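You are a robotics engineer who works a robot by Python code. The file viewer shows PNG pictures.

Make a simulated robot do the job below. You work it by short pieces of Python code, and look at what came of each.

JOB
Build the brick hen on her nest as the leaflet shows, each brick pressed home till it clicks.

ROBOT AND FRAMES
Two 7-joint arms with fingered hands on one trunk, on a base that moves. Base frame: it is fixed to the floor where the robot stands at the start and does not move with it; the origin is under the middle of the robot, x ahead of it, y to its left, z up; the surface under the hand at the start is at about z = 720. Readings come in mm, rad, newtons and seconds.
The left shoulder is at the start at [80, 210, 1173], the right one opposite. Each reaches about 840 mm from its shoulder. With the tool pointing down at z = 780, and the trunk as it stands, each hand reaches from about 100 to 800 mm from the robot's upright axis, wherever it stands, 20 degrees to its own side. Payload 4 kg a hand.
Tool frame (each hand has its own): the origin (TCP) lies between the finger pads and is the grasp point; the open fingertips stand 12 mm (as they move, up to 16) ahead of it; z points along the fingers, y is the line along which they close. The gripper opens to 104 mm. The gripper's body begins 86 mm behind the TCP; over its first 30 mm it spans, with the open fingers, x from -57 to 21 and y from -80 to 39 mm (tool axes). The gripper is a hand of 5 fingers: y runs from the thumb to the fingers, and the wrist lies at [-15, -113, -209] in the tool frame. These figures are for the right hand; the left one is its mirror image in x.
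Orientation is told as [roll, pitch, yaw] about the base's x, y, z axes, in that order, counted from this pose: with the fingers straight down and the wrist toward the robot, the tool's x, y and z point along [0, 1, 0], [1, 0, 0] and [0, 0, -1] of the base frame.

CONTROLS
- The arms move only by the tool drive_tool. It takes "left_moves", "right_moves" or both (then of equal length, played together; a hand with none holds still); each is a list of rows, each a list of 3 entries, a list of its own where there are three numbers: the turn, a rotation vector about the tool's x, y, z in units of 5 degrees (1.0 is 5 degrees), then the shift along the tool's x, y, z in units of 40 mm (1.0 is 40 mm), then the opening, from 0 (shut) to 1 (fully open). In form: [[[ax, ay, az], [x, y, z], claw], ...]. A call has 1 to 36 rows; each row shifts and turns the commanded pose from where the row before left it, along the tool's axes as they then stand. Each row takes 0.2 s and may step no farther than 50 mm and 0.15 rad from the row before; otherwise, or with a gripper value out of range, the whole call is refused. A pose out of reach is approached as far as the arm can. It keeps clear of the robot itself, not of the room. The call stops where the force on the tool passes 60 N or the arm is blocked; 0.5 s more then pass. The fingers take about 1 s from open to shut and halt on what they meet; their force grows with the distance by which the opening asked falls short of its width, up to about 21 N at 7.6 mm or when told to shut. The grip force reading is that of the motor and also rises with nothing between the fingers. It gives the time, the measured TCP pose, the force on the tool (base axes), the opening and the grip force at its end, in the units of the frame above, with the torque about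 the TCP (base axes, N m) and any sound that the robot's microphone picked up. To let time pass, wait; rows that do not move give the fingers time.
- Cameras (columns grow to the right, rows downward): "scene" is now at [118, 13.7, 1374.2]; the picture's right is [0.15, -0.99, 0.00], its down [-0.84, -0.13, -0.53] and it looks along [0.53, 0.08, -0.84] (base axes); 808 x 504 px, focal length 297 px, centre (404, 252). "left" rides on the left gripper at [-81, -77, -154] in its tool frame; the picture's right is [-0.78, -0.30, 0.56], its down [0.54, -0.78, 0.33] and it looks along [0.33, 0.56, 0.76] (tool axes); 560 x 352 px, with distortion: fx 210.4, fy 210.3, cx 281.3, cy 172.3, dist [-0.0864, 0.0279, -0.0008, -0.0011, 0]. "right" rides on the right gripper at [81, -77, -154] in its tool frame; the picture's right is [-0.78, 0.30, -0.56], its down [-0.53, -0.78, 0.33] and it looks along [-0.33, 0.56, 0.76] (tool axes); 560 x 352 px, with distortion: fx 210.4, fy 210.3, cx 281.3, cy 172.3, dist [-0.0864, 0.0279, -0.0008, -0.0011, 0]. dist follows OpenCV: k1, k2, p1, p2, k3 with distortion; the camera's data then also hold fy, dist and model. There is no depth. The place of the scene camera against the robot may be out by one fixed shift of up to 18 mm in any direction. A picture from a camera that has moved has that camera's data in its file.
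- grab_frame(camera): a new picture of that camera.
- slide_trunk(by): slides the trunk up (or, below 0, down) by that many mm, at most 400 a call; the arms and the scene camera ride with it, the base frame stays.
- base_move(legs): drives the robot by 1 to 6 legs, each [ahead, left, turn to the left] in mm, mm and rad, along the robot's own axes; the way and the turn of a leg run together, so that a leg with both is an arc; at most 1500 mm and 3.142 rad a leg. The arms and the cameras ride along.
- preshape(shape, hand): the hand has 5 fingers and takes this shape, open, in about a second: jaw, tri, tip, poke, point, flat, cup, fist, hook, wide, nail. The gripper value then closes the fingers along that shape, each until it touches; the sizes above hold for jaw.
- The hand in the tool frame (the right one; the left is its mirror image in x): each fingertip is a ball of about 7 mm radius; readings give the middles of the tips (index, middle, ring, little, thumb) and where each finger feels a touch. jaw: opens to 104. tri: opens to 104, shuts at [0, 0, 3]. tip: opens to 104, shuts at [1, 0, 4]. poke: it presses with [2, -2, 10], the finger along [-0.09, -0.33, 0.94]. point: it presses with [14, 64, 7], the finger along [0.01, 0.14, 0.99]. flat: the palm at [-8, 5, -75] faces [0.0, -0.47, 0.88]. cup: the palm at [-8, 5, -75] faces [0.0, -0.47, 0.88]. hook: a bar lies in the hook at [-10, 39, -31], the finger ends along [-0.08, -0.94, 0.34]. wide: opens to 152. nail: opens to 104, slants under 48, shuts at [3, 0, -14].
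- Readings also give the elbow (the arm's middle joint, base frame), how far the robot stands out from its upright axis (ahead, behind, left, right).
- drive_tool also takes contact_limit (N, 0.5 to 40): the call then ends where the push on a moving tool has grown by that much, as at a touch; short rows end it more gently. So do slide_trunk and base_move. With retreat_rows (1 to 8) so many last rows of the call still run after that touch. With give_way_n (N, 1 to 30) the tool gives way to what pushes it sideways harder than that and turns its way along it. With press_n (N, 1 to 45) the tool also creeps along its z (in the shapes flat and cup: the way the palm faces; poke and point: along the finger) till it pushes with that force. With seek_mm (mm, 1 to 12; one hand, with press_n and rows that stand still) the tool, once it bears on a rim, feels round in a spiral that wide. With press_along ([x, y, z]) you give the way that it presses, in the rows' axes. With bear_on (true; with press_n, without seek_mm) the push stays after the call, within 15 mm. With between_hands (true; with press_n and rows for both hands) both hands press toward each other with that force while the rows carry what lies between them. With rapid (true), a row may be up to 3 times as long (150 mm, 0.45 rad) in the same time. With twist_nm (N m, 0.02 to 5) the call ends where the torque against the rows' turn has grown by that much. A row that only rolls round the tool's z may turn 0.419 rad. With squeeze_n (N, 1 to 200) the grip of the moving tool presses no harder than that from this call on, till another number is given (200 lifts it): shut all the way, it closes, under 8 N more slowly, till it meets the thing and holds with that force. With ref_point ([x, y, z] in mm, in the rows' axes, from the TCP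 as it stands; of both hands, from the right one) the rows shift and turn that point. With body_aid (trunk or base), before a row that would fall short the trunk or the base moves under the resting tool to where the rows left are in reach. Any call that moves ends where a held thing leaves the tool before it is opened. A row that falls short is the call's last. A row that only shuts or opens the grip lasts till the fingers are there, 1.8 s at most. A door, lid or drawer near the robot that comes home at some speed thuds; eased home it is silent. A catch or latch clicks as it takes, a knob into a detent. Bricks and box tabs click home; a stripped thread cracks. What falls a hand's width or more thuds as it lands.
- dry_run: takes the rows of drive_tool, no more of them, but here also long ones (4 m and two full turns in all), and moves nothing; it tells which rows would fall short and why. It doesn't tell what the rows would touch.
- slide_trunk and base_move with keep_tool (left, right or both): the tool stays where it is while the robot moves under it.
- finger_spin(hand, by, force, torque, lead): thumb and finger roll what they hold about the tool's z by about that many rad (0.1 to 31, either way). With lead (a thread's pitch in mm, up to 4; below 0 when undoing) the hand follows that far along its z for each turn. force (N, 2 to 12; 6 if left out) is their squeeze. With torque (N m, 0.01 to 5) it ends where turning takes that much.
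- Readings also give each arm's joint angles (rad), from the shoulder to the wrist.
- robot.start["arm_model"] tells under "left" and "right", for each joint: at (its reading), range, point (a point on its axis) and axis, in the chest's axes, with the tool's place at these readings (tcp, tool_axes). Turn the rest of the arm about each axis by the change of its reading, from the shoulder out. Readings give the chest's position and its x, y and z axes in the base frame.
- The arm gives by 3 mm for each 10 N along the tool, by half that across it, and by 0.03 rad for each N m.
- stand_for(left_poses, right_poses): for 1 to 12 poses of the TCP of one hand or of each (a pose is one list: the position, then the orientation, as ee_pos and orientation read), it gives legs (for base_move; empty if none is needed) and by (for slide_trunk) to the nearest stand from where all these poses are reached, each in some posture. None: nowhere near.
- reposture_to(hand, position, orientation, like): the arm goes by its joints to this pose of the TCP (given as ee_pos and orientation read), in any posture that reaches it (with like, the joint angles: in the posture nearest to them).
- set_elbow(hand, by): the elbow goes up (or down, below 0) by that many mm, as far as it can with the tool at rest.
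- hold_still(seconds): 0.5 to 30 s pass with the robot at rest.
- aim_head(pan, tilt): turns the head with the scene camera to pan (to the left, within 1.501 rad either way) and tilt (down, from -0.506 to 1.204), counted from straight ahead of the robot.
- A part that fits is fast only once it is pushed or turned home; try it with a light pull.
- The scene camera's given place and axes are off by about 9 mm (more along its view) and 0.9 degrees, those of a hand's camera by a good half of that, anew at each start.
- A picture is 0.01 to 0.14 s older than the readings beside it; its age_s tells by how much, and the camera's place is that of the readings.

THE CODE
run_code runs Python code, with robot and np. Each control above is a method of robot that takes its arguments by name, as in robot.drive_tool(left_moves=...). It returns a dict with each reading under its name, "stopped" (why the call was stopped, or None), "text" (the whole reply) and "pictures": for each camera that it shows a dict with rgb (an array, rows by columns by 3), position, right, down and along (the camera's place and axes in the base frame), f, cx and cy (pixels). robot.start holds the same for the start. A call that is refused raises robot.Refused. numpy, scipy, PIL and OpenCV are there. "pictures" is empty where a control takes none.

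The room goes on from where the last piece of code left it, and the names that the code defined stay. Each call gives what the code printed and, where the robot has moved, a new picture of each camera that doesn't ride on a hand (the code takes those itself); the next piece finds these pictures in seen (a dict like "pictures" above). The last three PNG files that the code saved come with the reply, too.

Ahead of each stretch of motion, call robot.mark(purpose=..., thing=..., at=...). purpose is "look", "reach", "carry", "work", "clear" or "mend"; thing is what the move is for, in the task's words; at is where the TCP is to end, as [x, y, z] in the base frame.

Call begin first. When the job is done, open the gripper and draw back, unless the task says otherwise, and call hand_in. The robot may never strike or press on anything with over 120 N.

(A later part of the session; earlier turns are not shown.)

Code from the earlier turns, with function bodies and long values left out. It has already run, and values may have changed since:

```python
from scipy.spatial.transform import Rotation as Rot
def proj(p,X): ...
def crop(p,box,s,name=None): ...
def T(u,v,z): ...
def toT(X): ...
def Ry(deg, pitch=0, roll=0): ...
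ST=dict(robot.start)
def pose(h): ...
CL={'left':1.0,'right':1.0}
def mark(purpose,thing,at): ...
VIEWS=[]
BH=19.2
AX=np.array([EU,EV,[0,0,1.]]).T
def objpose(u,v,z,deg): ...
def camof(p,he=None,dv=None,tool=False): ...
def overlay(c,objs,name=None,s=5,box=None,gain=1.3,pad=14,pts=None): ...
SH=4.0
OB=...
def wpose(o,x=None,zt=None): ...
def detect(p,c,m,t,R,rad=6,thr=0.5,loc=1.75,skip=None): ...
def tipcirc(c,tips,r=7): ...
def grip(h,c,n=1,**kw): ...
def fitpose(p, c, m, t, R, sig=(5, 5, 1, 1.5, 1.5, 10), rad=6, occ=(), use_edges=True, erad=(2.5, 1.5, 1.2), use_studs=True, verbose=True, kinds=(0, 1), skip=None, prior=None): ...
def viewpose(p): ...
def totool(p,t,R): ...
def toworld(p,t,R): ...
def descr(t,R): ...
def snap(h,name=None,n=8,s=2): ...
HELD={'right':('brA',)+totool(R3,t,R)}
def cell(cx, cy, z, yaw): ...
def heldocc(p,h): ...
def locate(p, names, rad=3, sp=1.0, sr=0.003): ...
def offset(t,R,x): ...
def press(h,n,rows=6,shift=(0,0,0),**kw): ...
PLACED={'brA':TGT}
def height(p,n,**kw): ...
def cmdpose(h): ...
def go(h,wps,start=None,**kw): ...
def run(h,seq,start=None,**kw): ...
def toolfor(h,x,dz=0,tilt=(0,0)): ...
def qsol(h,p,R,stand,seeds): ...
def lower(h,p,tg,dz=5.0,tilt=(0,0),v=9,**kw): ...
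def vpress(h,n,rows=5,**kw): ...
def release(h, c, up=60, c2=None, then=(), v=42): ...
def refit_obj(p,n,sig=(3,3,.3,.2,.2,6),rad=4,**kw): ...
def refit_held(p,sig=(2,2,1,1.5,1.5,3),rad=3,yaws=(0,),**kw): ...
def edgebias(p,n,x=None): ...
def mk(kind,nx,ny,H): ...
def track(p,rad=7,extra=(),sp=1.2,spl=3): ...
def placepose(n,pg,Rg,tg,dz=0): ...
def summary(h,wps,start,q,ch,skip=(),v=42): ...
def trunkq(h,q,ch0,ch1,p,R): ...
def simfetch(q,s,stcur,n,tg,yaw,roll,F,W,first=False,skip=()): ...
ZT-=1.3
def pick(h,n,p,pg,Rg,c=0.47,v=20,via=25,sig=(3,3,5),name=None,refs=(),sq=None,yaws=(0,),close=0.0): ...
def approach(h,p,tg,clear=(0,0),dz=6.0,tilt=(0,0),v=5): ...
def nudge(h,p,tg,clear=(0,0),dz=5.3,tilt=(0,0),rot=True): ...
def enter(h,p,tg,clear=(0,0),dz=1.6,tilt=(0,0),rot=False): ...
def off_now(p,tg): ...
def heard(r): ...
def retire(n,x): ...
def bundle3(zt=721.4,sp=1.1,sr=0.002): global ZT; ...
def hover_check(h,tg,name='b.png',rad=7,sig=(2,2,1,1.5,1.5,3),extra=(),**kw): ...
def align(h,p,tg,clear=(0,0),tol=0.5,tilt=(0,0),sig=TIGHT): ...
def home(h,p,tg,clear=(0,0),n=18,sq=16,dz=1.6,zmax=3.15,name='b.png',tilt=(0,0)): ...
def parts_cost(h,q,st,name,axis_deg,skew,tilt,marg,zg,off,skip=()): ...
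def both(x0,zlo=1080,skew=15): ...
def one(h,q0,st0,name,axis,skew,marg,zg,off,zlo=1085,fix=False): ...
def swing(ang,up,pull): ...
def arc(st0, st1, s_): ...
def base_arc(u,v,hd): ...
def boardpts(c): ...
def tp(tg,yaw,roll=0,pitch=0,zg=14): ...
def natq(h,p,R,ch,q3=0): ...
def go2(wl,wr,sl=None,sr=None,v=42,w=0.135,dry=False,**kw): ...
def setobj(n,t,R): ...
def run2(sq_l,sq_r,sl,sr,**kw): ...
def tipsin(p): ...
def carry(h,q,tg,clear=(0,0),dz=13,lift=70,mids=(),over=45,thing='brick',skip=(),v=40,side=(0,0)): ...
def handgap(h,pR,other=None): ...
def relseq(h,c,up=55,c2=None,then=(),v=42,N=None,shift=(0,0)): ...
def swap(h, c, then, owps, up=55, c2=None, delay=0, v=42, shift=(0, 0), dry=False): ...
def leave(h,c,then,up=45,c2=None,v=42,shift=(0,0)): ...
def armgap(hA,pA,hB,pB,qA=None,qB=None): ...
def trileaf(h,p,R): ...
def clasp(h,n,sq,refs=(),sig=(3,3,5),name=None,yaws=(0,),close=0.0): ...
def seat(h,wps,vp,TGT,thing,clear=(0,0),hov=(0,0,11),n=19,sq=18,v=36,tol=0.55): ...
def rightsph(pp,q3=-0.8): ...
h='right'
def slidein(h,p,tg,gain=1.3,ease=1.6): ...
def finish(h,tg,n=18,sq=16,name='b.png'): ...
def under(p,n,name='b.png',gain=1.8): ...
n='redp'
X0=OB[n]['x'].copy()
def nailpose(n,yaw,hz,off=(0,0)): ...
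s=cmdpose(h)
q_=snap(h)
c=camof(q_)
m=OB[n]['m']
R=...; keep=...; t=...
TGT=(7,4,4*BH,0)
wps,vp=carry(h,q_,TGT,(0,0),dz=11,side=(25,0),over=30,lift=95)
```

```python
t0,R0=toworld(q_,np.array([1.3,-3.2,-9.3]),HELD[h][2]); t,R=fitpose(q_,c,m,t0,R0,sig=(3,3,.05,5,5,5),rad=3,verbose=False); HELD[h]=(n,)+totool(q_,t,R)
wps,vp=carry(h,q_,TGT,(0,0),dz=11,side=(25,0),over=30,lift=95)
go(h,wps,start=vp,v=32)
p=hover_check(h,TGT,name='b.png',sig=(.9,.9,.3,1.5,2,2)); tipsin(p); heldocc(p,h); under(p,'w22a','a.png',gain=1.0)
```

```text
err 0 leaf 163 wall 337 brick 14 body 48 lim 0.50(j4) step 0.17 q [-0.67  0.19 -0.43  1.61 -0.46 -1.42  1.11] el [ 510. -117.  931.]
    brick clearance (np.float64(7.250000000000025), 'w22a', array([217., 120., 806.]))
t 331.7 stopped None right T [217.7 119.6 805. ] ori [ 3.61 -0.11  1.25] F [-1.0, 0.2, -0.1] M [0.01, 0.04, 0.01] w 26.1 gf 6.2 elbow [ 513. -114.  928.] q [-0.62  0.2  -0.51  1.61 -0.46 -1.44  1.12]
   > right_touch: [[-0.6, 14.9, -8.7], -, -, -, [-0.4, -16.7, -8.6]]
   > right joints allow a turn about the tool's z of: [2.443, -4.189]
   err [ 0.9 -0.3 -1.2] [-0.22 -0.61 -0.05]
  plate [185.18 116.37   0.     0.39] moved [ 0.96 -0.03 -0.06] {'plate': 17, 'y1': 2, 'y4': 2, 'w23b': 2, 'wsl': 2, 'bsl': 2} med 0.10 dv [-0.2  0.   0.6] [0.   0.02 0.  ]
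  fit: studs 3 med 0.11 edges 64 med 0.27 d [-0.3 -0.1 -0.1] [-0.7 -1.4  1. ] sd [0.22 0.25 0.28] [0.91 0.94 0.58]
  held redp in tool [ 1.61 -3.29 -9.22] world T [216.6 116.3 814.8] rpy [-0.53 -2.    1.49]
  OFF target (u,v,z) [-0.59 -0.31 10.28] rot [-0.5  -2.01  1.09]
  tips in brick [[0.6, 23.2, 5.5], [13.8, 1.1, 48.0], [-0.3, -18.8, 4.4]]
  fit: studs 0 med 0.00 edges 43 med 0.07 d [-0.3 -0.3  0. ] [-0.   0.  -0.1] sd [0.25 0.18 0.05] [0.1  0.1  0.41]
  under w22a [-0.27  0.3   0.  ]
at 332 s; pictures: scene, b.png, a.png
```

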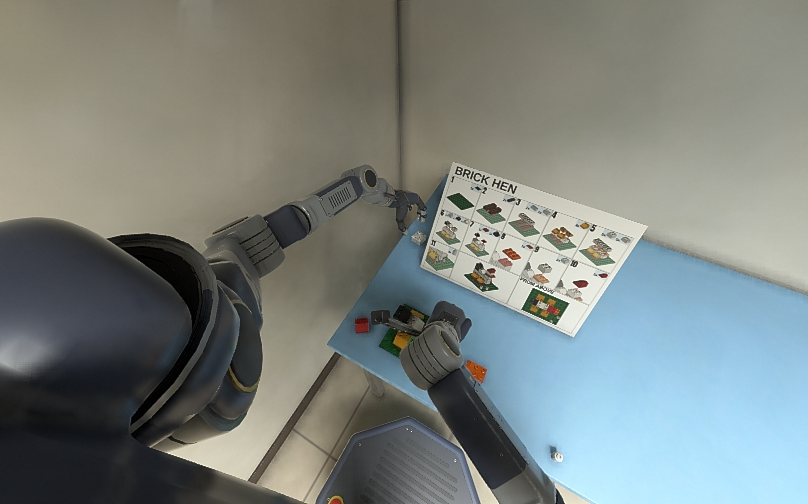

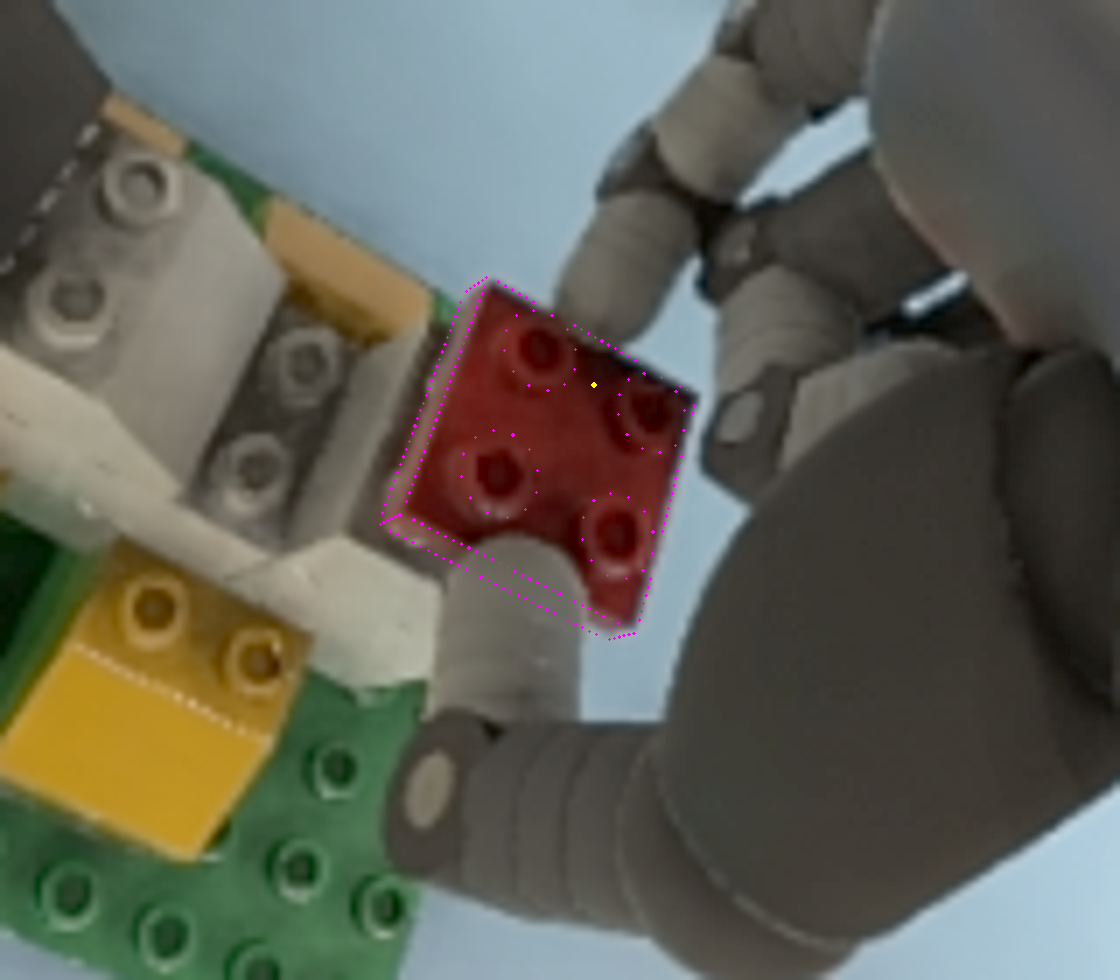

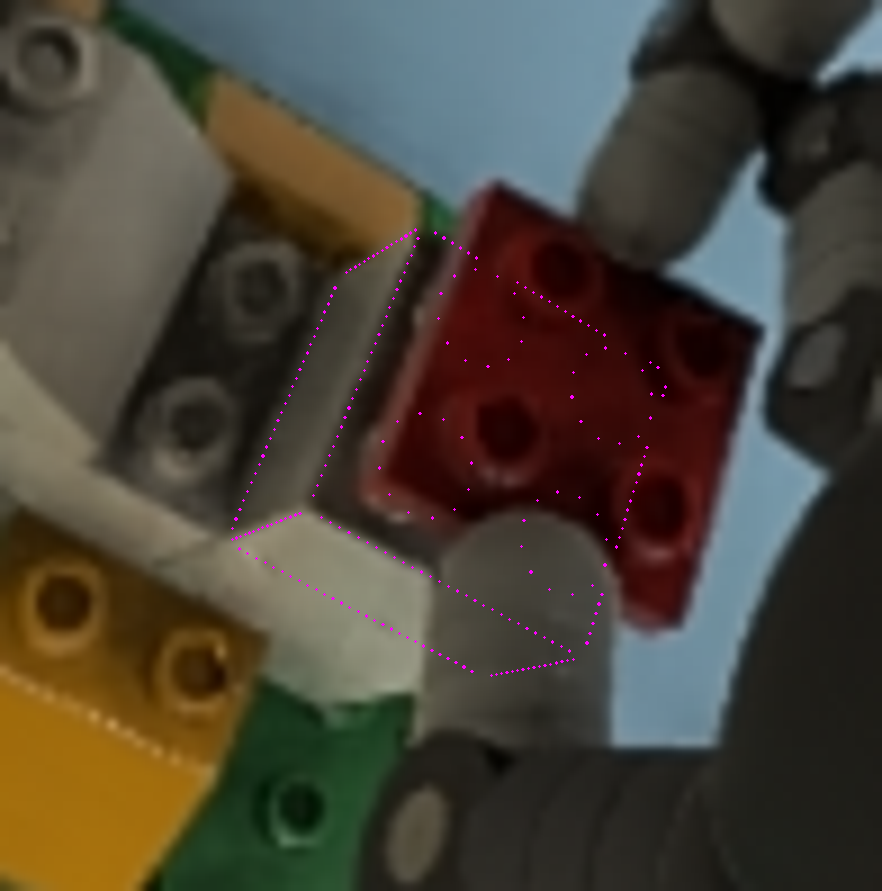

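```python
p=align(h,p,TGT,clear=(-0.4,0.4),tol=0.55,sig=(.4,.4,.2,.7,.9,1))
mark('work','red 2x2 plate',toolfor(h,cell(*TGT))[0])
enter(h,p,TGT,(-0.2,0.2),dz=1.6)
p=hover_check(h,TGT,rad=4,sig=(.6,.6,.5,1.5,2,1)); tipsin(p)
```

```text
t 332.6 stopped None right T [214.7 120.7 802.1] ori [ 5.84 -0.74 -0.24] F [-0.1, -0.4, 0.4] M [0.0, 0.01, -0.01] w 26.3 gf 5.7 elbow [ 516. -120.  929.] q [-0.61  0.18 -0.51  1.61 -0.47 -1.4   1.17]
   > right_touch: [[-1.2, 14.9, -8.5], -, -, -, [-1.4, -16.0, -8.8]]
   > right joints allow a turn about the tool's z of: [2.443, -4.189]
   err [-2.8  0.3  0.8] [-0.14  0.2   0.37]
  plate [183.93 116.41   0.     0.33] moved [-1.26  0.04 -0.07] {'plate': 17, 'y1': 2, 'y4': 2, 'w23b': 2, 'wsl': 2, 'bsl': 2} med 0.10 dv [ 0.2 -0.   0.3] [-0.05  0.11  0.  ]
  fit: studs 3 med 0.17 edges 62 med 0.26 d [0.8 0.  0.1] [-0.5  0.2  2. ] sd [0.16 0.17 0.19] [0.58 0.67 0.52]
  held redp in tool [ 0.84 -3.28 -9.35] world T [215.  117.3 811.7] rpy [-0.42  0.51  2.04]
  OFF target (u,v,z) [-0.89  0.75  7.15] rot [-0.43  0.5   1.71]
  nudge [ 0.91 -0.52 -1.62] F [0.4, 1.2, 3.6]
  plate [183.87 116.72   0.     0.39] moved [-0.06  0.31  0.06] {'plate': 17, 'y1': 2, 'y4': 2, 'w23b': 2, 'wsl': 2, 'bsl': 2} med 0.10 dv [ 0.  -0.1 -0.5] [-0.    0.05  0.  ]
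  fit: studs 3 med 0.14 edges 58 med 0.18 d [0.3 0.6 0.1] [-0.8  0.6  0.3] sd [0.17 0.18 0.19] [0.58 0.69 0.54]
  held redp in tool [ 0.61 -2.69 -9.44] world T [216.1 118.2 810.8] rpy [-1.    0.61  0.97]
  OFF target (u,v,z) [0.23 1.23 6.21] rot [-1.01  0.6   0.58]
  nudge [-0.39 -1.07 -0.71] F [1.2, -0.9, 3.2]
  plate [183.72 116.88   0.     0.22] moved [-0.15  0.16 -0.17] {'plate': 17, 'y1': 2, 'y4': 2, 'w23b': 2, 'wsl': 2, 'bsl': 2} med 0.11 dv [ 0.  -0.  -0.5] [-0.05 -0.01  0.  ]
  fit: studs 3 med 0.12 edges 58 med 0.22 d [0.  0.2 0. ] [-0.5  0.2 -0. ] sd [0.17 0.18 0.19] [0.57 0.68 0.52]
  held redp in tool [ 0.6  -2.53 -9.45] world T [216.1 118.2 810.7] rpy [-1.46  0.81  0.71]
  OFF target (u,v,z) [0.35 1.21 6.12] rot [-1.47  0.8   0.49]
  nudge [-0.51 -1.05 -0.62] F [1.7, -0.3, 4.5]
  plate [184.55 115.66   0.     0.24] moved [ 0.83 -1.23  0.01] {'plate': 17, 'y1': 2, 'y4': 2, 'w23b': 2, 'wsl': 2, 'bsl': 2} med 0.12 dv [-0.1  0.2 -0. ] [ 0.04 -0.02 -0.  ]
  fit: studs 3 med 0.08 edges 60 med 0.12 d [0.3 0.5 0.1] [-0.5  0.7  0.3] sd [0.17 0.18 0.19] [0.57 0.67 0.52]
  held redp in tool [ 0.33 -2.04 -9.55] world T [217.  116.3 810.2] rpy [-1.82  1.51  0.98]
  OFF target (u,v,z) [0.42 0.52 5.62] rot [-1.84  1.49  0.76]
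Traceback (most recent call last):
  File "code171", line 1, in <module>
    p=align(h,p,TGT,clear=(-0.4,0.4),tol=0.55,sig=(.4,.4,.2,.7,.9,1))
  File "code85", line 10, in align
    raise RuntimeError('not aligned')
RuntimeError: not aligned
at 334 s; pictures: scene
```

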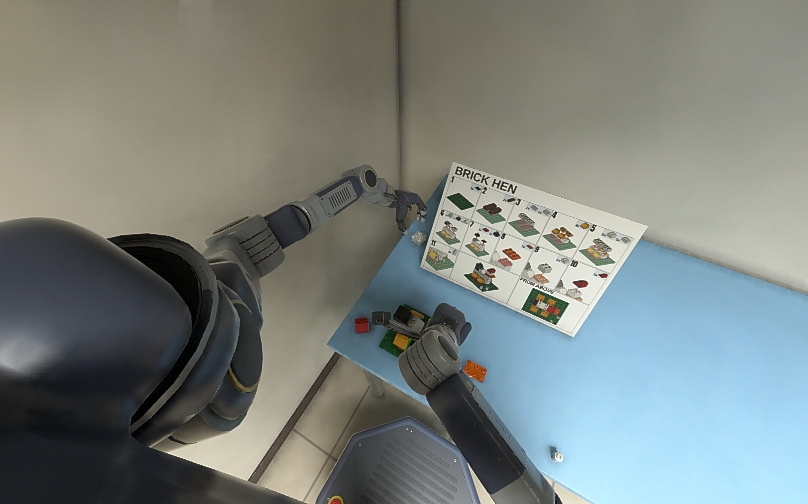

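```python
p=VIEWS[-1]; c=camof(p); t,R=toworld(p,*HELD[h][1:]); vd=(t-c['position']); vd/=-vd[2]; print('view',(vd@AX).round(2))
t1=t+vd*2.0
t,R=fitpose(p,c,m,t1,R,sig=(1,1,.05,1.5,1.5,2),rad=2,occ=[(OB[j]['m'],wpose(OB[j])) for j in PLACED]); HELD[h]=(n,)+totool(p,t,R); print(HELD[h][1]); offset(t,R,cell(*TGT)); tipsin(p)
overlay(c,[(m,(t,R))],'b.png',s=9,pad=28,gain=1.4); crop(p,(245,175,355,275),9,'a.png'); print(ST['right_touch'] if 'right_touch' in ST else '', (cmdpose(h)[0]-viewpose(p)[0])@AX)
```

```text
view [ 0.47  0.49 -1.  ]
  fit: studs 3 med 0.14 edges 60 med 0.13 d [-0.2  0.1  0. ] [0.3 0.5 0.3] sd [0.18 0.22 0.05] [0.88 0.82 0.63]
[-0.59487159 -1.00754701 -7.6165359 ]
  OFF target (u,v,z) [1.18 1.56 3.62] rot [-1.52  2.02  1.07]
  tips in brick [[-0.5, 21.8, 7.2], [9.8, -3.4, 50.1], [-1.1, -21.5, 6.1]]
[[0.1, 16.2, -10.3], None, None, None, [-1.7, -16.0, -9.7]] [-0.59556514 -0.94917743 -1.40415526]
at 334 s; pictures: scene, b.png, a.png
```

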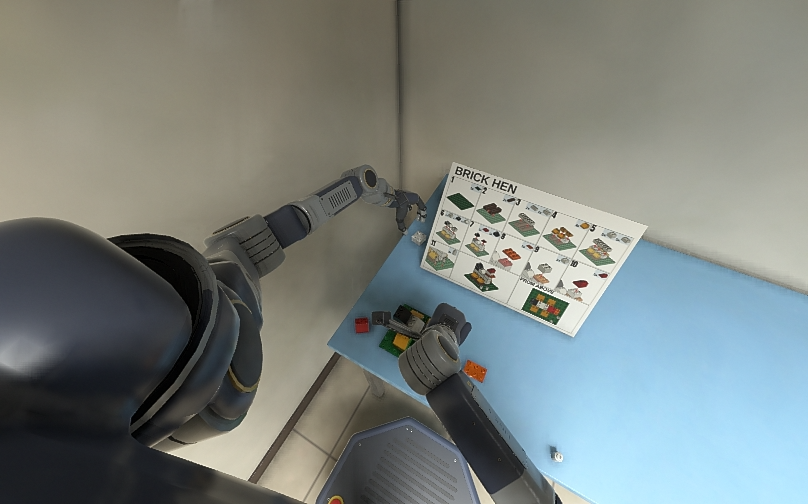

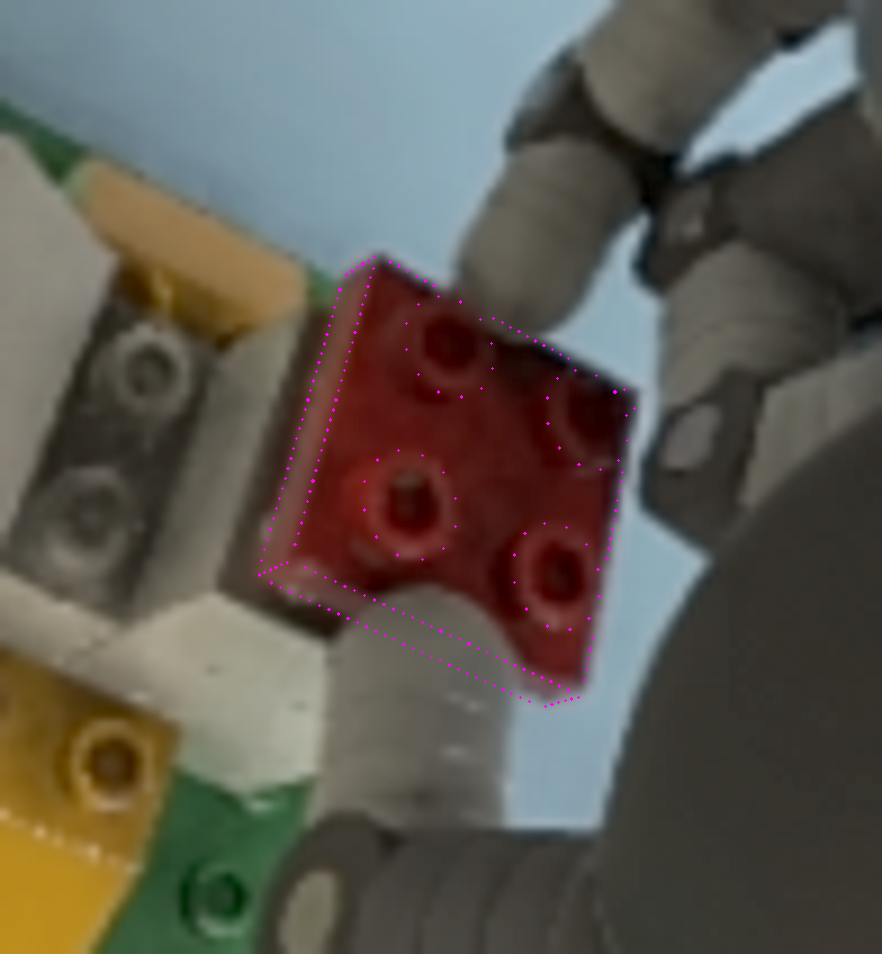

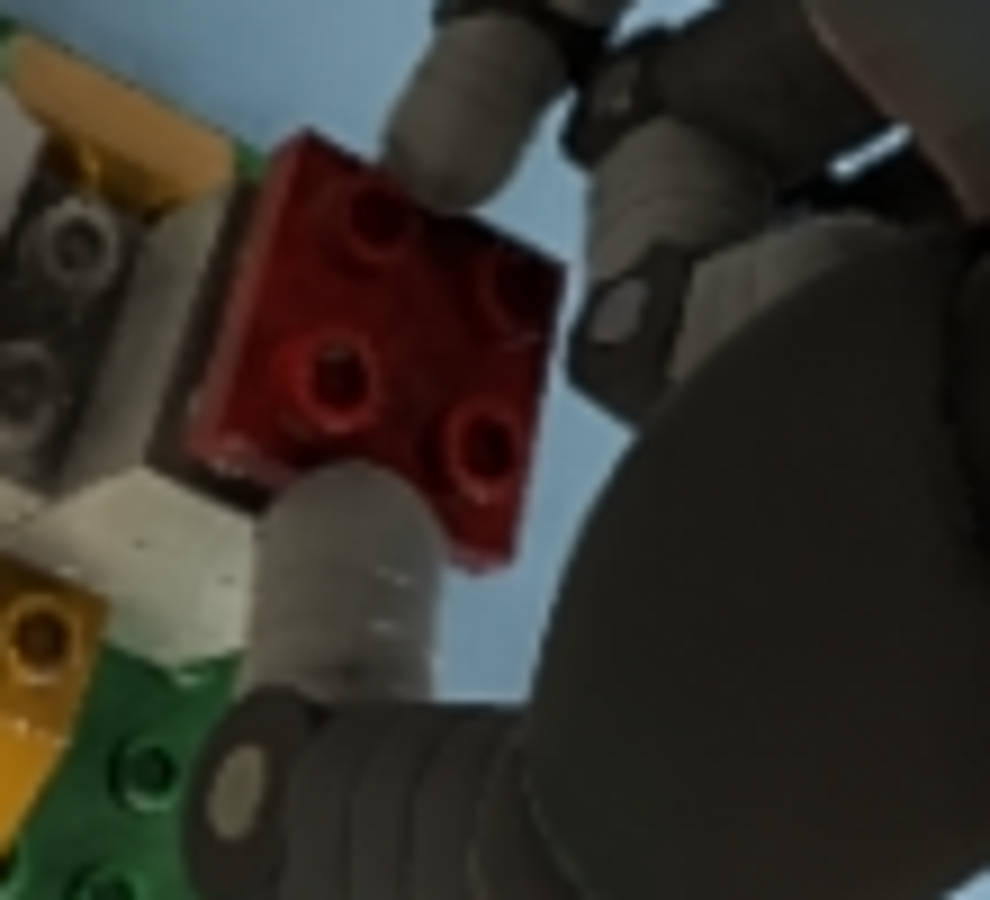

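```python
t,R=toworld(p,*HELD[h][1:]); yaw=np.degrees(Rot.from_matrix(AX.T@R).as_euler('xyz')[2]); Rf=objpose(0,0,0,yaw)[1]
t,R=fitpose(p,c,m,t-vd*0.3,Rf,sig=(1,1,.05,.3,.3,2),rad=2,occ=[(OB[j]['m'],wpose(OB[j])) for j in PLACED]); HELD[h]=(n,)+totool(p,t,R); offset(t,R,cell(*TGT))
p1,R1_=toolfor(h,cell(*TGT)+[-0.2,0.2,0,0],5.8); s=cmdpose(h); vp=viewpose(p)
run(h,[(np.r_[vp[0][:2],p1[2]],vp[1],0.0),(p1,R1_,0.0)],start=s)
p=hover_check(h,TGT,name=None,rad=4,sig=(.8,.8,.1,.7,.9,1.5)); tipsin(p)
```

```text
fit: studs 4 med 0.48 edges 59 med 0.27 d [0.4 0.4 0. ] [-0.1  0.1  0.6] sd [0.12 0.17 0.05] [0.29 0.29 0.63]
  OFF target (u,v,z) [1.42 1.86 3.92] rot [-0.06  0.1   1.65]
t 334.6 stopped None right T [214.  117.5 803. ] ori [ 5.16 -1.15 -3.39] F [0.1, -0.1, 0.3] M [0.0, 0.0, -0.02] w 26.6 gf 6.1 elbow [ 510. -112.  931.] q [-0.64  0.19 -0.52  1.59 -0.5  -1.45  1.25]
   > right_touch: [[0.2, 16.1, -9.1], -, -, -, [-1.8, -16.7, -8.7]]
   > right joints allow a turn about the tool's z of: [2.443, -4.363]
  plate [183.43 116.42   0.     0.4 ] moved [-1.12  0.76  0.16] {'plate': 17, 'y1': 2, 'y4': 2, 'w23b': 2, 'wsl': 2, 'bsl': 2} med 0.11 dv [ 0.2 -0.1 -1.2] [ 0.17 -0.03  0.  ]
  fit: studs 3 med 0.22 edges 61 med 0.09 d [-0.7 -0.7 -0. ] [-0.2 -0.5 -0.5] sd [0.15 0.18 0.1 ] [0.59 0.66 0.55]
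  held redp in tool [-0.18 -1.43 -7.88] world T [215.  115.7 809.6] rpy [ 0.02 -0.77 -0.2 ]
  OFF target (u,v,z) [-0.46 -0.93  5.05] rot [ 0.02 -0.77 -0.6 ]
  tips in brick [[0.2, 22.3, 6.5], [12.3, -1.9, 49.4], [-0.4, -20.9, 6.3]]
at 335 s; pictures: scene
```

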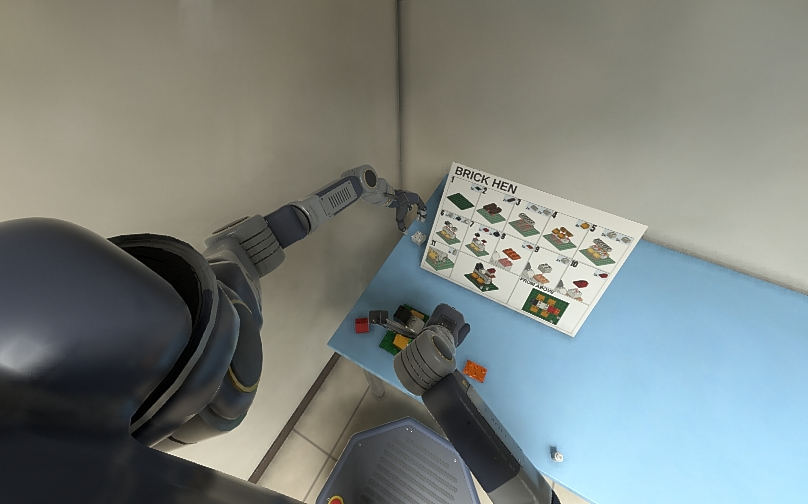

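```python
vp=viewpose(p); p1,R1_=toolfor(h,cell(*TGT)+[-0.25,0.1,0,0],1.8); p1=p1+R1_@HELD[h][1]-vp[1]@HELD[h][1]
run(h,[(np.r_[p1[:2],vp[0][2]-0.2],vp[1],0.0),(p1,vp[1],0.0)],start=vp)
p=hover_check(h,TGT,rad=4,sig=(.8,.8,.15,1,1.5,1.5)); tipsin(p)
```

```text
t 335.3 stopped None right T [215.7 118.3 801.1] ori [ 5.21 -1.43 -3.45] F [0.5, -0.3, 4.4] M [0.01, 0.01, 0.01] w 26.9 gf 6.0 elbow [ 512. -115.  931.] q [-0.64  0.19 -0.52  1.59 -0.5  -1.44  1.24]
   > right_touch: [[-0.4, 16.1, -10.3], -, -, -, [-1.2, -16.0, -10.3]]
   > right joints allow a turn about the tool's z of: [2.443, -4.189]
  plate [184.39 115.88   0.     0.33] moved [ 0.96 -0.54 -0.08] {'plate': 18, 'y1': 2, 'y4': 2, 'w23b': 2, 'wsl': 2, 'bsl': 2} med 0.11 dv [-0.2  0.1 -0.1] [-0.01  0.05 -0.  ]
  fit: studs 3 med 0.08 edges 59 med 0.16 d [0.2 0.3 0. ] [-0.5  1.6 -0.3] sd [0.19 0.2  0.15] [0.75 0.83 0.57]
  held redp in tool [-0.35 -1.11 -7.91] world T [216.6 117.1 808.8] rpy [-0.4   0.97 -0.59]
  OFF target (u,v,z) [0.17 0.99 4.2 ] rot [-0.4   0.97 -0.92]
  tips in brick [[-0.3, 22.0, 6.6], [10.7, -2.6, 49.7], [-1.7, -20.7, 7.1]]
at 335 s; pictures: scene, b.png
```

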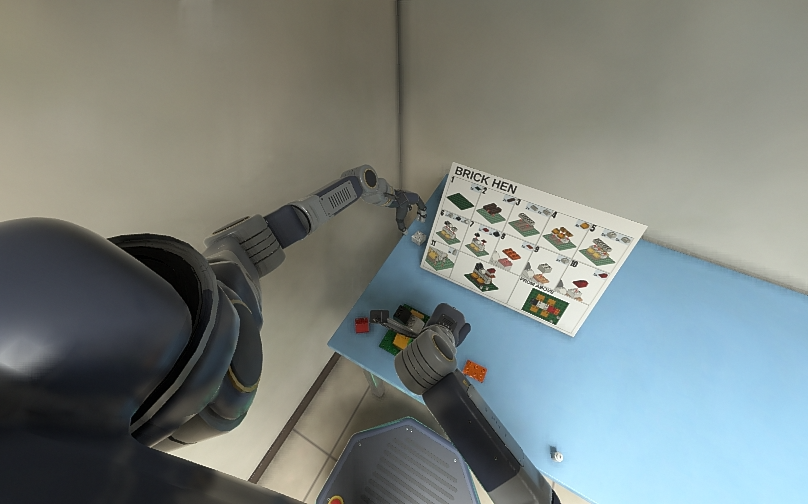

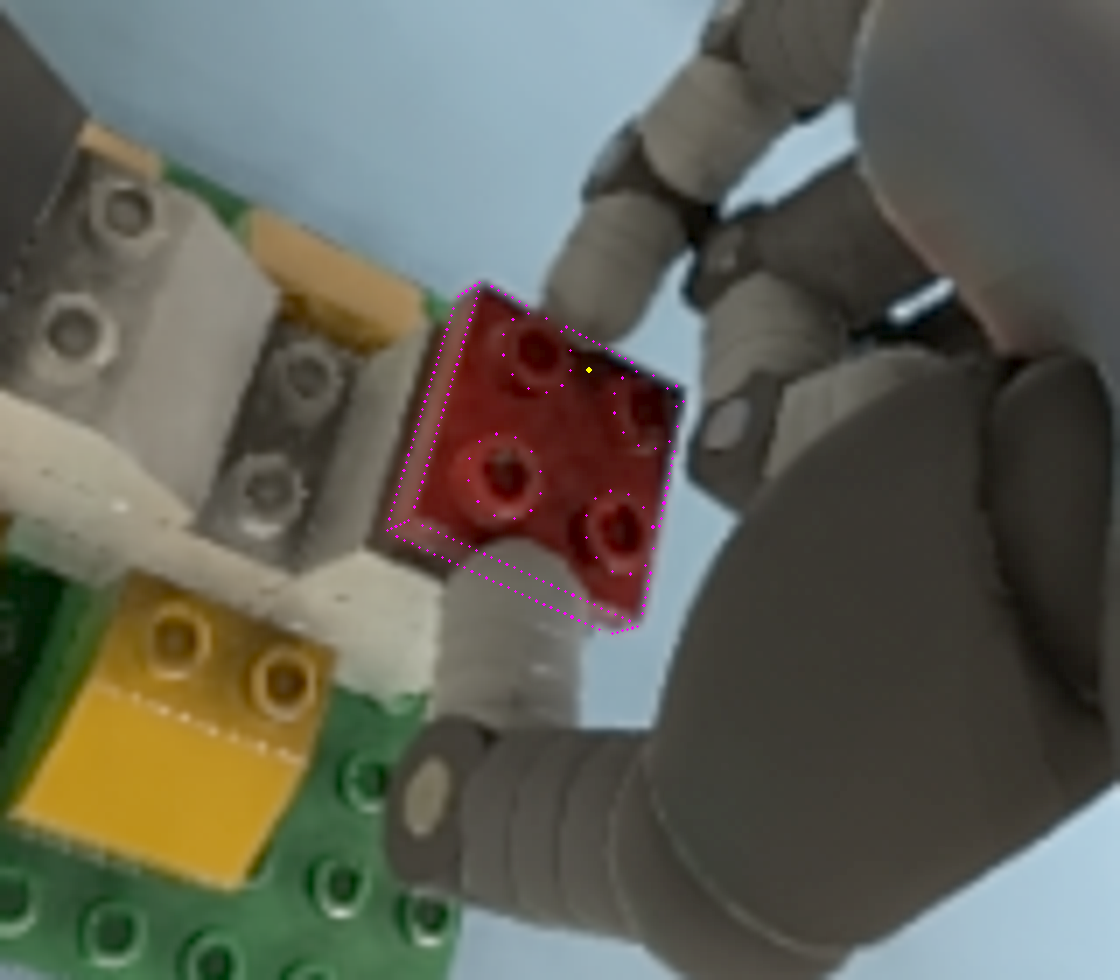

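```python
s=cmdpose(h); Rz=Rot.from_euler('z',np.radians(0.7)).as_matrix()
run(h,[(s[0]+AX@[-0.5*k/3,-2.1*k/3,0],Rz@s[1],0.0) for k in (1,2,3)],start=s)
p=hover_check(h,TGT,rad=4,sig=(.8,.8,.15,1,1.5,1.5)); tipsin(p)
```

```text
t 336.2 stopped None right T [214.8 117.7 801.5] ori [ 5.33 -1.32 -2.59] F [0.7, -1.3, 2.9] M [-0.02, 0.02, 0.05] w 26.9 gf 6.0 elbow [ 514. -119.  935.] q [-0.64  0.18 -0.52  1.6  -0.51 -1.43  1.23]
   > right_touch: [[-0.4, 16.1, -10.1], -, -, -, [-0.7, -16.6, -10.2]]
   > right joints allow a turn about the tool's z of: [2.443, -4.189]
  plate [1.8406e+02 1.1643e+02 0.0000e+00 6.0000e-02] moved [-0.33  0.55 -0.27] {'plate': 18, 'y1': 2, 'y4': 2, 'w23b': 2, 'wsl': 2, 'bsl': 2} med 0.13 dv [ 0.1 -0.1 -1.2] [0.15 0.01 0.  ]
  fit: studs 3 med 0.11 edges 50 med 0.13 d [-0.4 -0.3 -0. ] [-0.  -0.2 -0. ] sd [0.2  0.21 0.15] [0.73 0.85 0.6 ]
  held redp in tool [ 0.05 -1.43 -7.88] world T [215.5 115.9 808.1] rpy [-0.35  0.81  0.26]
  OFF target (u,v,z) [-0.61 -0.54  3.54] rot [-0.35  0.8   0.2 ]
  tips in brick [[0.1, 22.2, 6.6], [11.3, -2.3, 49.6], [-1.2, -20.4, 7.1]]
at 336 s; pictures: scene, b.png
```

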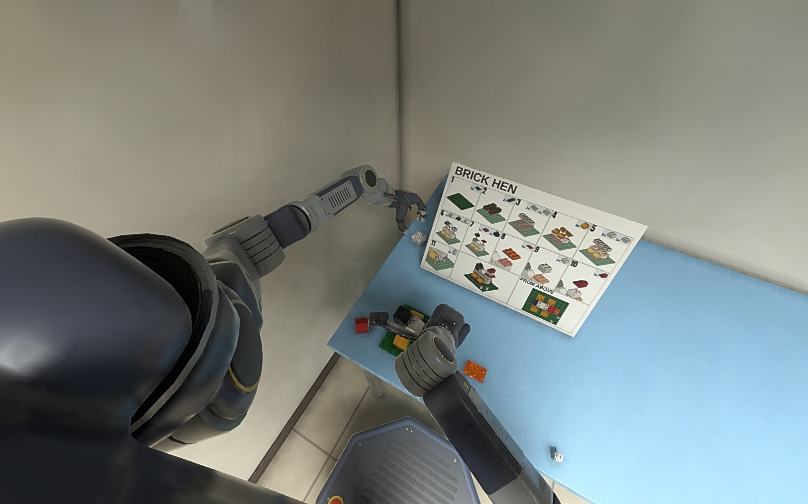

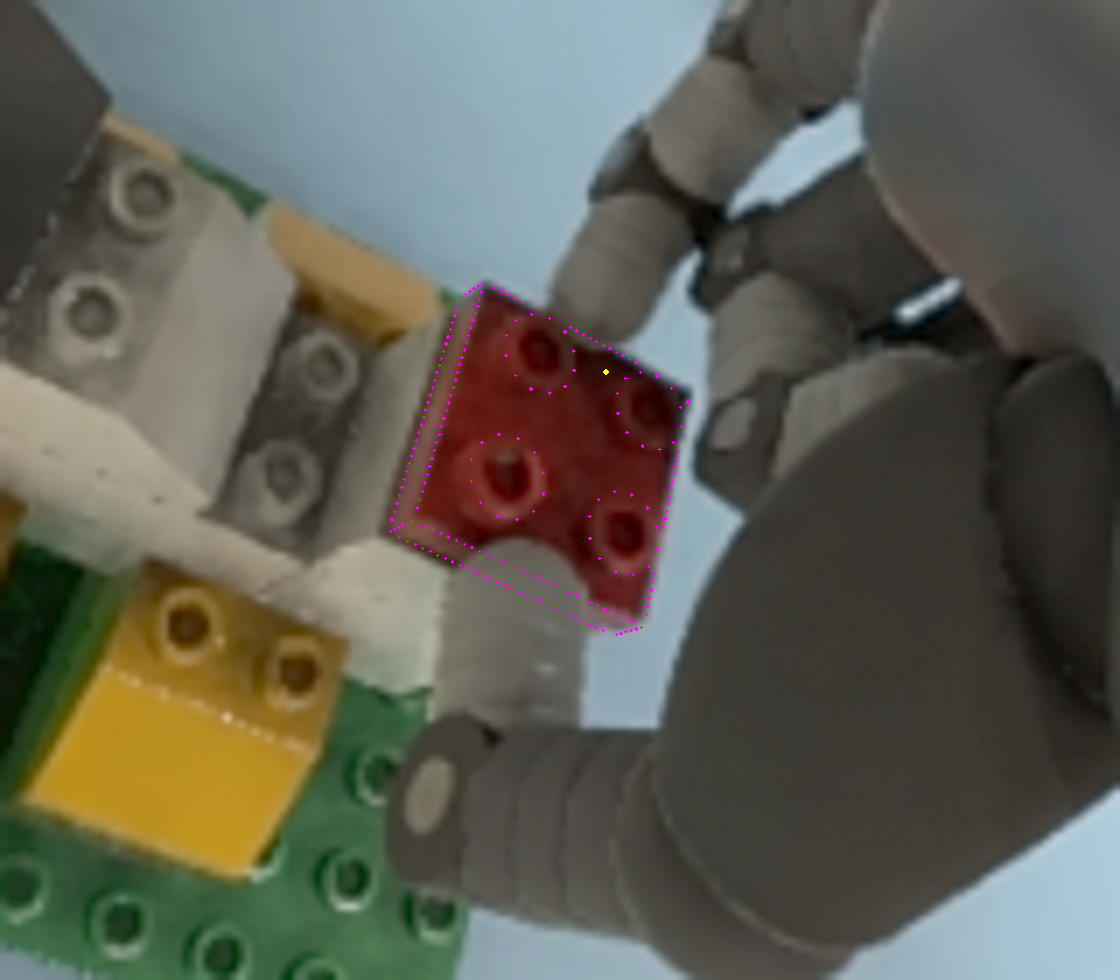

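```python
r=vpress(h,18,5,squeeze_n=12,shift=(0.3,0.5,0))
p=hover_check(h,TGT,rad=4,sig=(1.5,1.5,2,2,2,3)); print('CLICK' if heard(r) else 'NO CLICK'); tipsin(p)
```

```text
t 337.6 stopped None right T [214.6 116.3 794.5] ori [ 5.61 -1.55 -2.65] F [-4.4, -1.7, 17.8] M [0.03, 0.04, -0.02] w 27.6 gf 12.0 elbow [ 513. -114.  928.] q [-0.64  0.18 -0.52  1.58 -0.51 -1.4   1.24]
   > right_touch: [[3.2, 16.3, -14.2], -, -, -, [-0.9, -16.1, -13.0]]
   > right joints allow a turn about the tool's z of: [2.269, -4.189]
   tips [[3.2, 19.8, -15.0], [-7.4, -1.6, -58.3], [1.3, -20.4, -17.2]]
  plate [ 1.8404e+02  1.1520e+02  0.0000e+00 -3.0000e-02] moved [-0.03 -1.23 -0.09] {'plate': 17, 'y1': 2, 'y4': 2, 'w23b': 2, 'wsl': 2, 'bsl': 2} med 0.08 dv [ 0.   0.2 -0.4] [ 0.09  0.   -0.  ]
  fit: studs 3 med 0.14 edges 45 med 0.17 d [1.  0.5 4.2] [ 1.1  0.1 -0.1] sd [0.55 0.72 1.  ] [1.16 1.17 0.8 ]
  held redp in tool [ -0.56  -0.77 -12.1 ] world T [216.2 115.3 806. ] rpy [0.95 1.18 0.08]
  OFF target (u,v,z) [0.21 0.12 1.46] rot [0.95 1.18 0.1 ]
NO CLICK
  tips in brick [[-2.6, 20.7, 3.4], [10.3, -1.9, 45.5], [-2.4, -19.6, 5.0]]
at 338 s; pictures: scene, b.png
```

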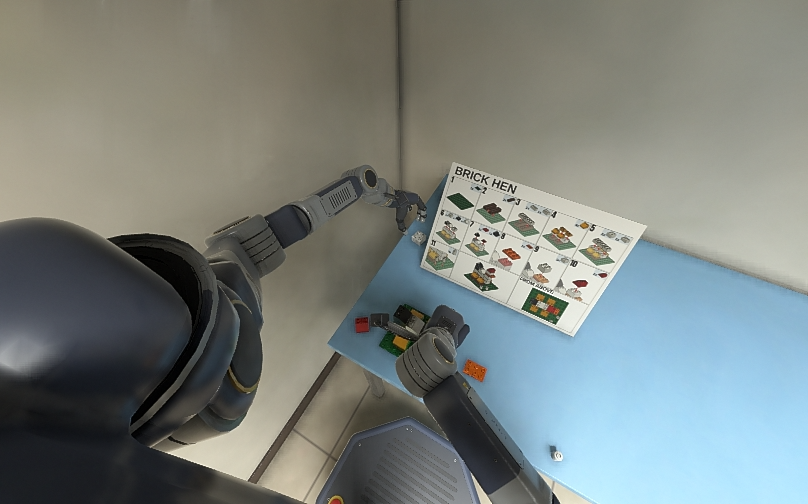

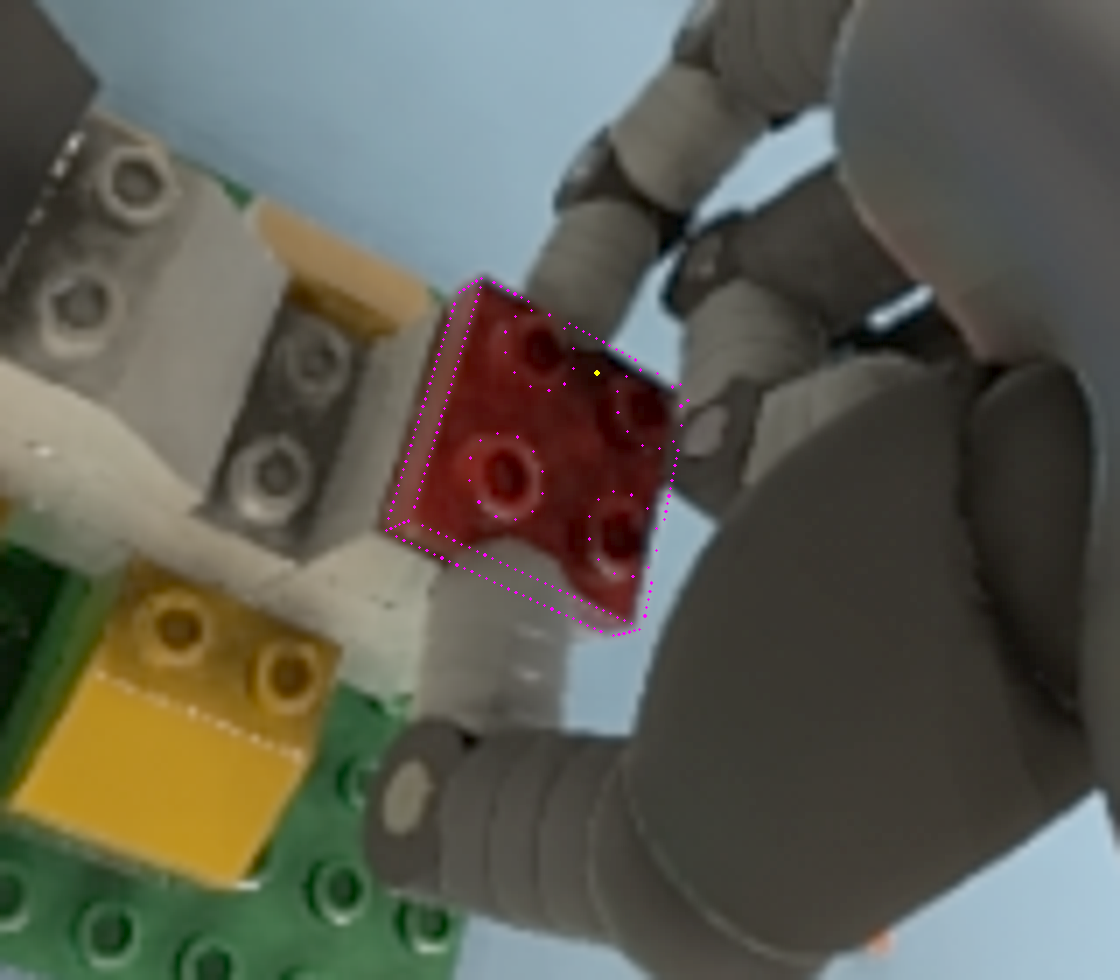

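```python
def over_top(h,tg,thick,c_open=0.44,zb=-7.3,cx=2.0,cy=-1.5,dzb=2.0,off=(0,0),R=None,sq=6):
    # let go of a part that has entered, and bring the shut tips over its middle
    pc,Rc=cmdpose(h); pa_=pose(h)[0]; x=cell(*tg); R=Rc if R is None else R
    seq=[(np.r_[pc[:2],pa_[2]+0.5],Rc,CL[h])] if pa_[2]-pc[2]>2 else []
    pb=np.r_[(pc[:2]+pa_[:2])/2,pa_[2]+1.5]
    top=T(x[0]+off[0],x[1]+off[1],ZT+x[2]+dzb+thick+SH+3.5)-R@[cx,cy,zb]
    seq+=[(pb,Rc,c_open),(pb+[0,0,1],Rc,c_open),(np.r_[pb[:2],top[2]+1],Rc,c_open),(top,R,0.0),(top,R,0.0)]
    print(toT(pa_),toT(top)); return run(h,seq,start=(pc,Rc),squeeze_n=sq)
over_top(h,TGT,6.4,R=Ry(0,0,2)); print(ST['right_fingertips'])
p=snap(h); p['occ']=[]; track(p,4); OB[n]['x']=cell(*TGT)+[0,0,1.5,0]; t,R=height(p,n)
vp=viewpose(p); tips=p['tips']@vp[1].T+vp[0]; print(((tips-t)@R)[[0,4]].round(1))
overlay(camof(p),[(OB[n]['m'],(t,R))],'b.png',s=7,pad=40,gain=1.4,pts=tipcirc(camof(p),tips[[0,4]]))
```

```text
[214.6 116.3 794.5] [217.8 116.7 813.1]
t 339.3 stopped None right T [216.9 117.4 812.4] ori [ 1.83 -0.11  0.16] F [0.4, 0.0, -0.3] M [0.04, 0.03, 0.03] w 31.4 gf 0.0 elbow [ 505. -107.  935.] q [-0.64  0.22 -0.52  1.61 -0.46 -1.51  1.13]
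   > right joints allow a turn about the tool's z of: [2.443, -4.189]
[[2.5, 25.4, -12.7], [-7.9, -2.7, -46.2], [-25.2, -6.8, -55.6], [-36.3, -7.9, -62.3], [1.8, -19.2, -15.2]]
  plate [183.48 115.59   0.    -0.4 ] moved [-0.56  0.39 -0.37] {'plate': 19, 'y1': 2, 'y4': 2, 'w23b': 2, 'wsl': 2, 'bsl': 2} med 0.10 dv [ 0.1 -0.1  0.7] [0.06 0.12 0.  ]
  fit: studs 3 med 0.19 edges 60 med 0.17 d [ 0.2 -0.2  0.4] [-0.   1.1 -0.2] sd [0.22 0.23 0.48] [0.71 0.76 0.39]
  OFF target (u,v,z) [ 0.2  -0.24  0.37] rot [-0.01  1.12 -0.2 ]
[[ -1.5  27.5  19.5]
 [ -0.1 -17.1  21.8]]
at 340 s; pictures: scene, b.png
```

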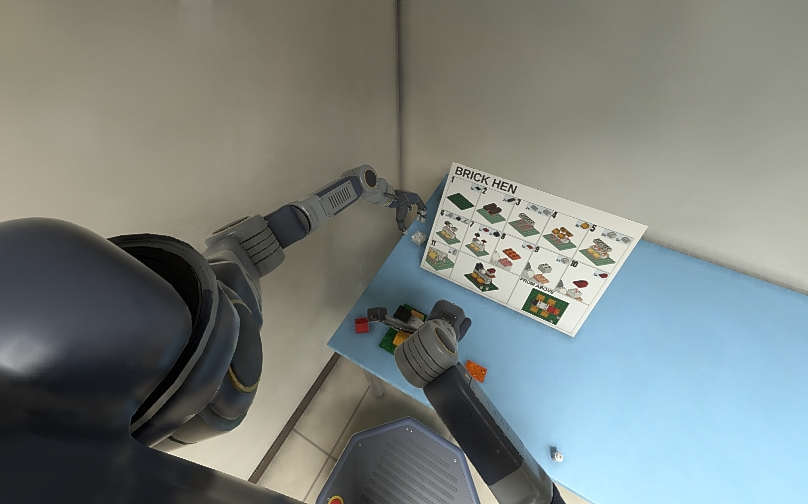

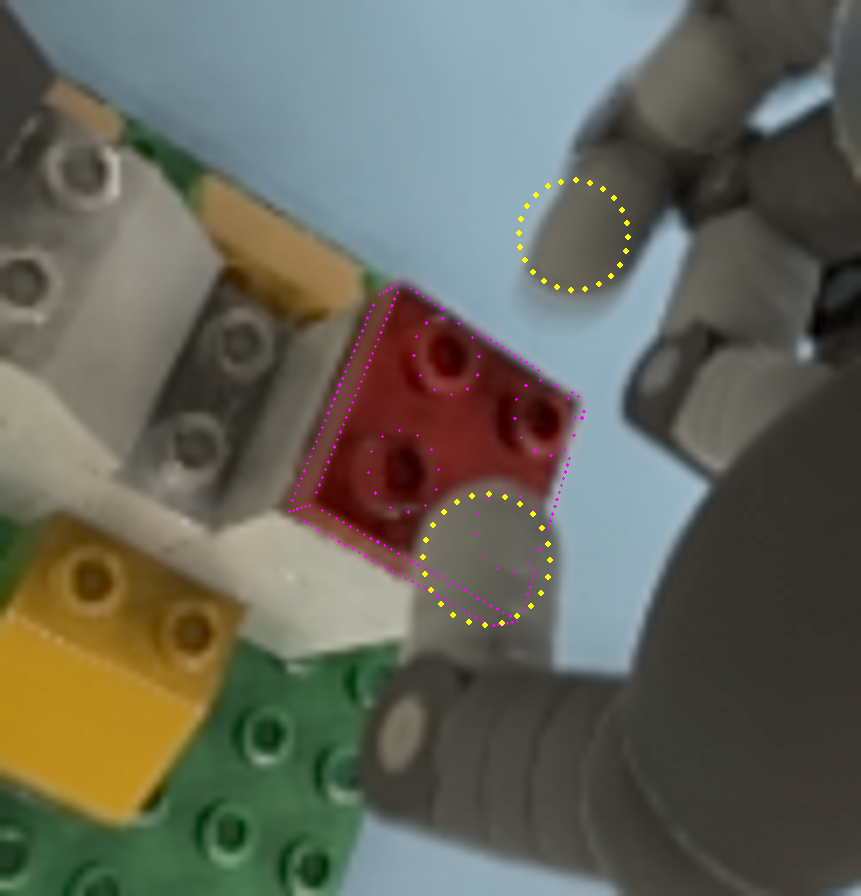

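```python
grip(h,0.0,squeeze_n=9)
tp_=np.array(ST['right_fingertips']); mid=(tp_[0]+tp_[4])/2; vp=(pose(h)[0]+p['dv'][:3],pose(h)[1]); d=(t-(vp[0]+vp[1]@mid))@AX; print(d)
r=vpress(h,22,8,shift=(d[0],d[1],-2.0)); print('CLICK' if heard(r) else 'NO CLICK')
p=snap(h); p['occ']=[]; track(p,4); OB[n]['x']=cell(*TGT); t,R=height(p,n); overlay(camof(p),[(OB[n]['m'],wpose(OB[n]))],'b.png',s=7,pad=40,gain=1.4)
```

```text
t 341.4 stopped None right T [216.8 117.6 812.2] ori [2.01 0.   0.05] F [-0.8, 0.7, -0.7] M [0.0, -0.02, 0.01] w 0.0 gf 8.6 elbow [ 505. -107.  935.] q [-0.64  0.22 -0.52  1.61 -0.47 -1.5   1.13]
   > right joints allow a turn about the tool's z of: [2.443, -4.189]
   tips [[3.7, 3.6, -13.9], [-8.0, -3.6, -47.1], [-24.5, -7.1, -55.5], [-36.3, -7.9, -62.3], [2.3, -7.7, -15.7]]
[  1.30297518  -0.30510234 -21.35639154]
t 343.1 stopped None right T [218.  121.2 805.9] ori [ 2.81 -0.74  0.1 ] F [-2.3, 0.0, 22.0] M [0.08, -0.08, -0.01] w 0.0 gf 8.9 elbow [ 510. -113.  932.] q [-0.63  0.21 -0.52  1.6  -0.48 -1.46  1.15]
   > right_touch: [[4.8, 2.3, -9.8], -, -, -, -]
   > right joints allow a turn about the tool's z of: [2.269, -4.189]
   > heard: click
   tips [[5.3, 4.1, -15.4], [-8.2, -2.7, -57.9], [1.9, -7.5, -15.7]]
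CLICK
  plate [184.16 117.7    0.    -0.44] moved [ 0.68  2.1  -0.05] {'plate': 20, 'y1': 2, 'y4': 2, 'w23b': 2, 'wsl': 2, 'bsl': 2} med 0.11 dv [-0.1 -0.3 -1.3] [ 0.13 -0.02  0.  ]
  fit: studs 1 med 0.48 edges 73 med 0.17 d [-0.1  0.1 -0.5] [-0.6  0.4  0.1] sd [0.22 0.24 0.61] [0.79 0.83 0.41]
  OFF target (u,v,z) [-0.1   0.12 -0.48] rot [-0.57  0.37  0.12]
at 343 s; pictures: scene, b.png
```

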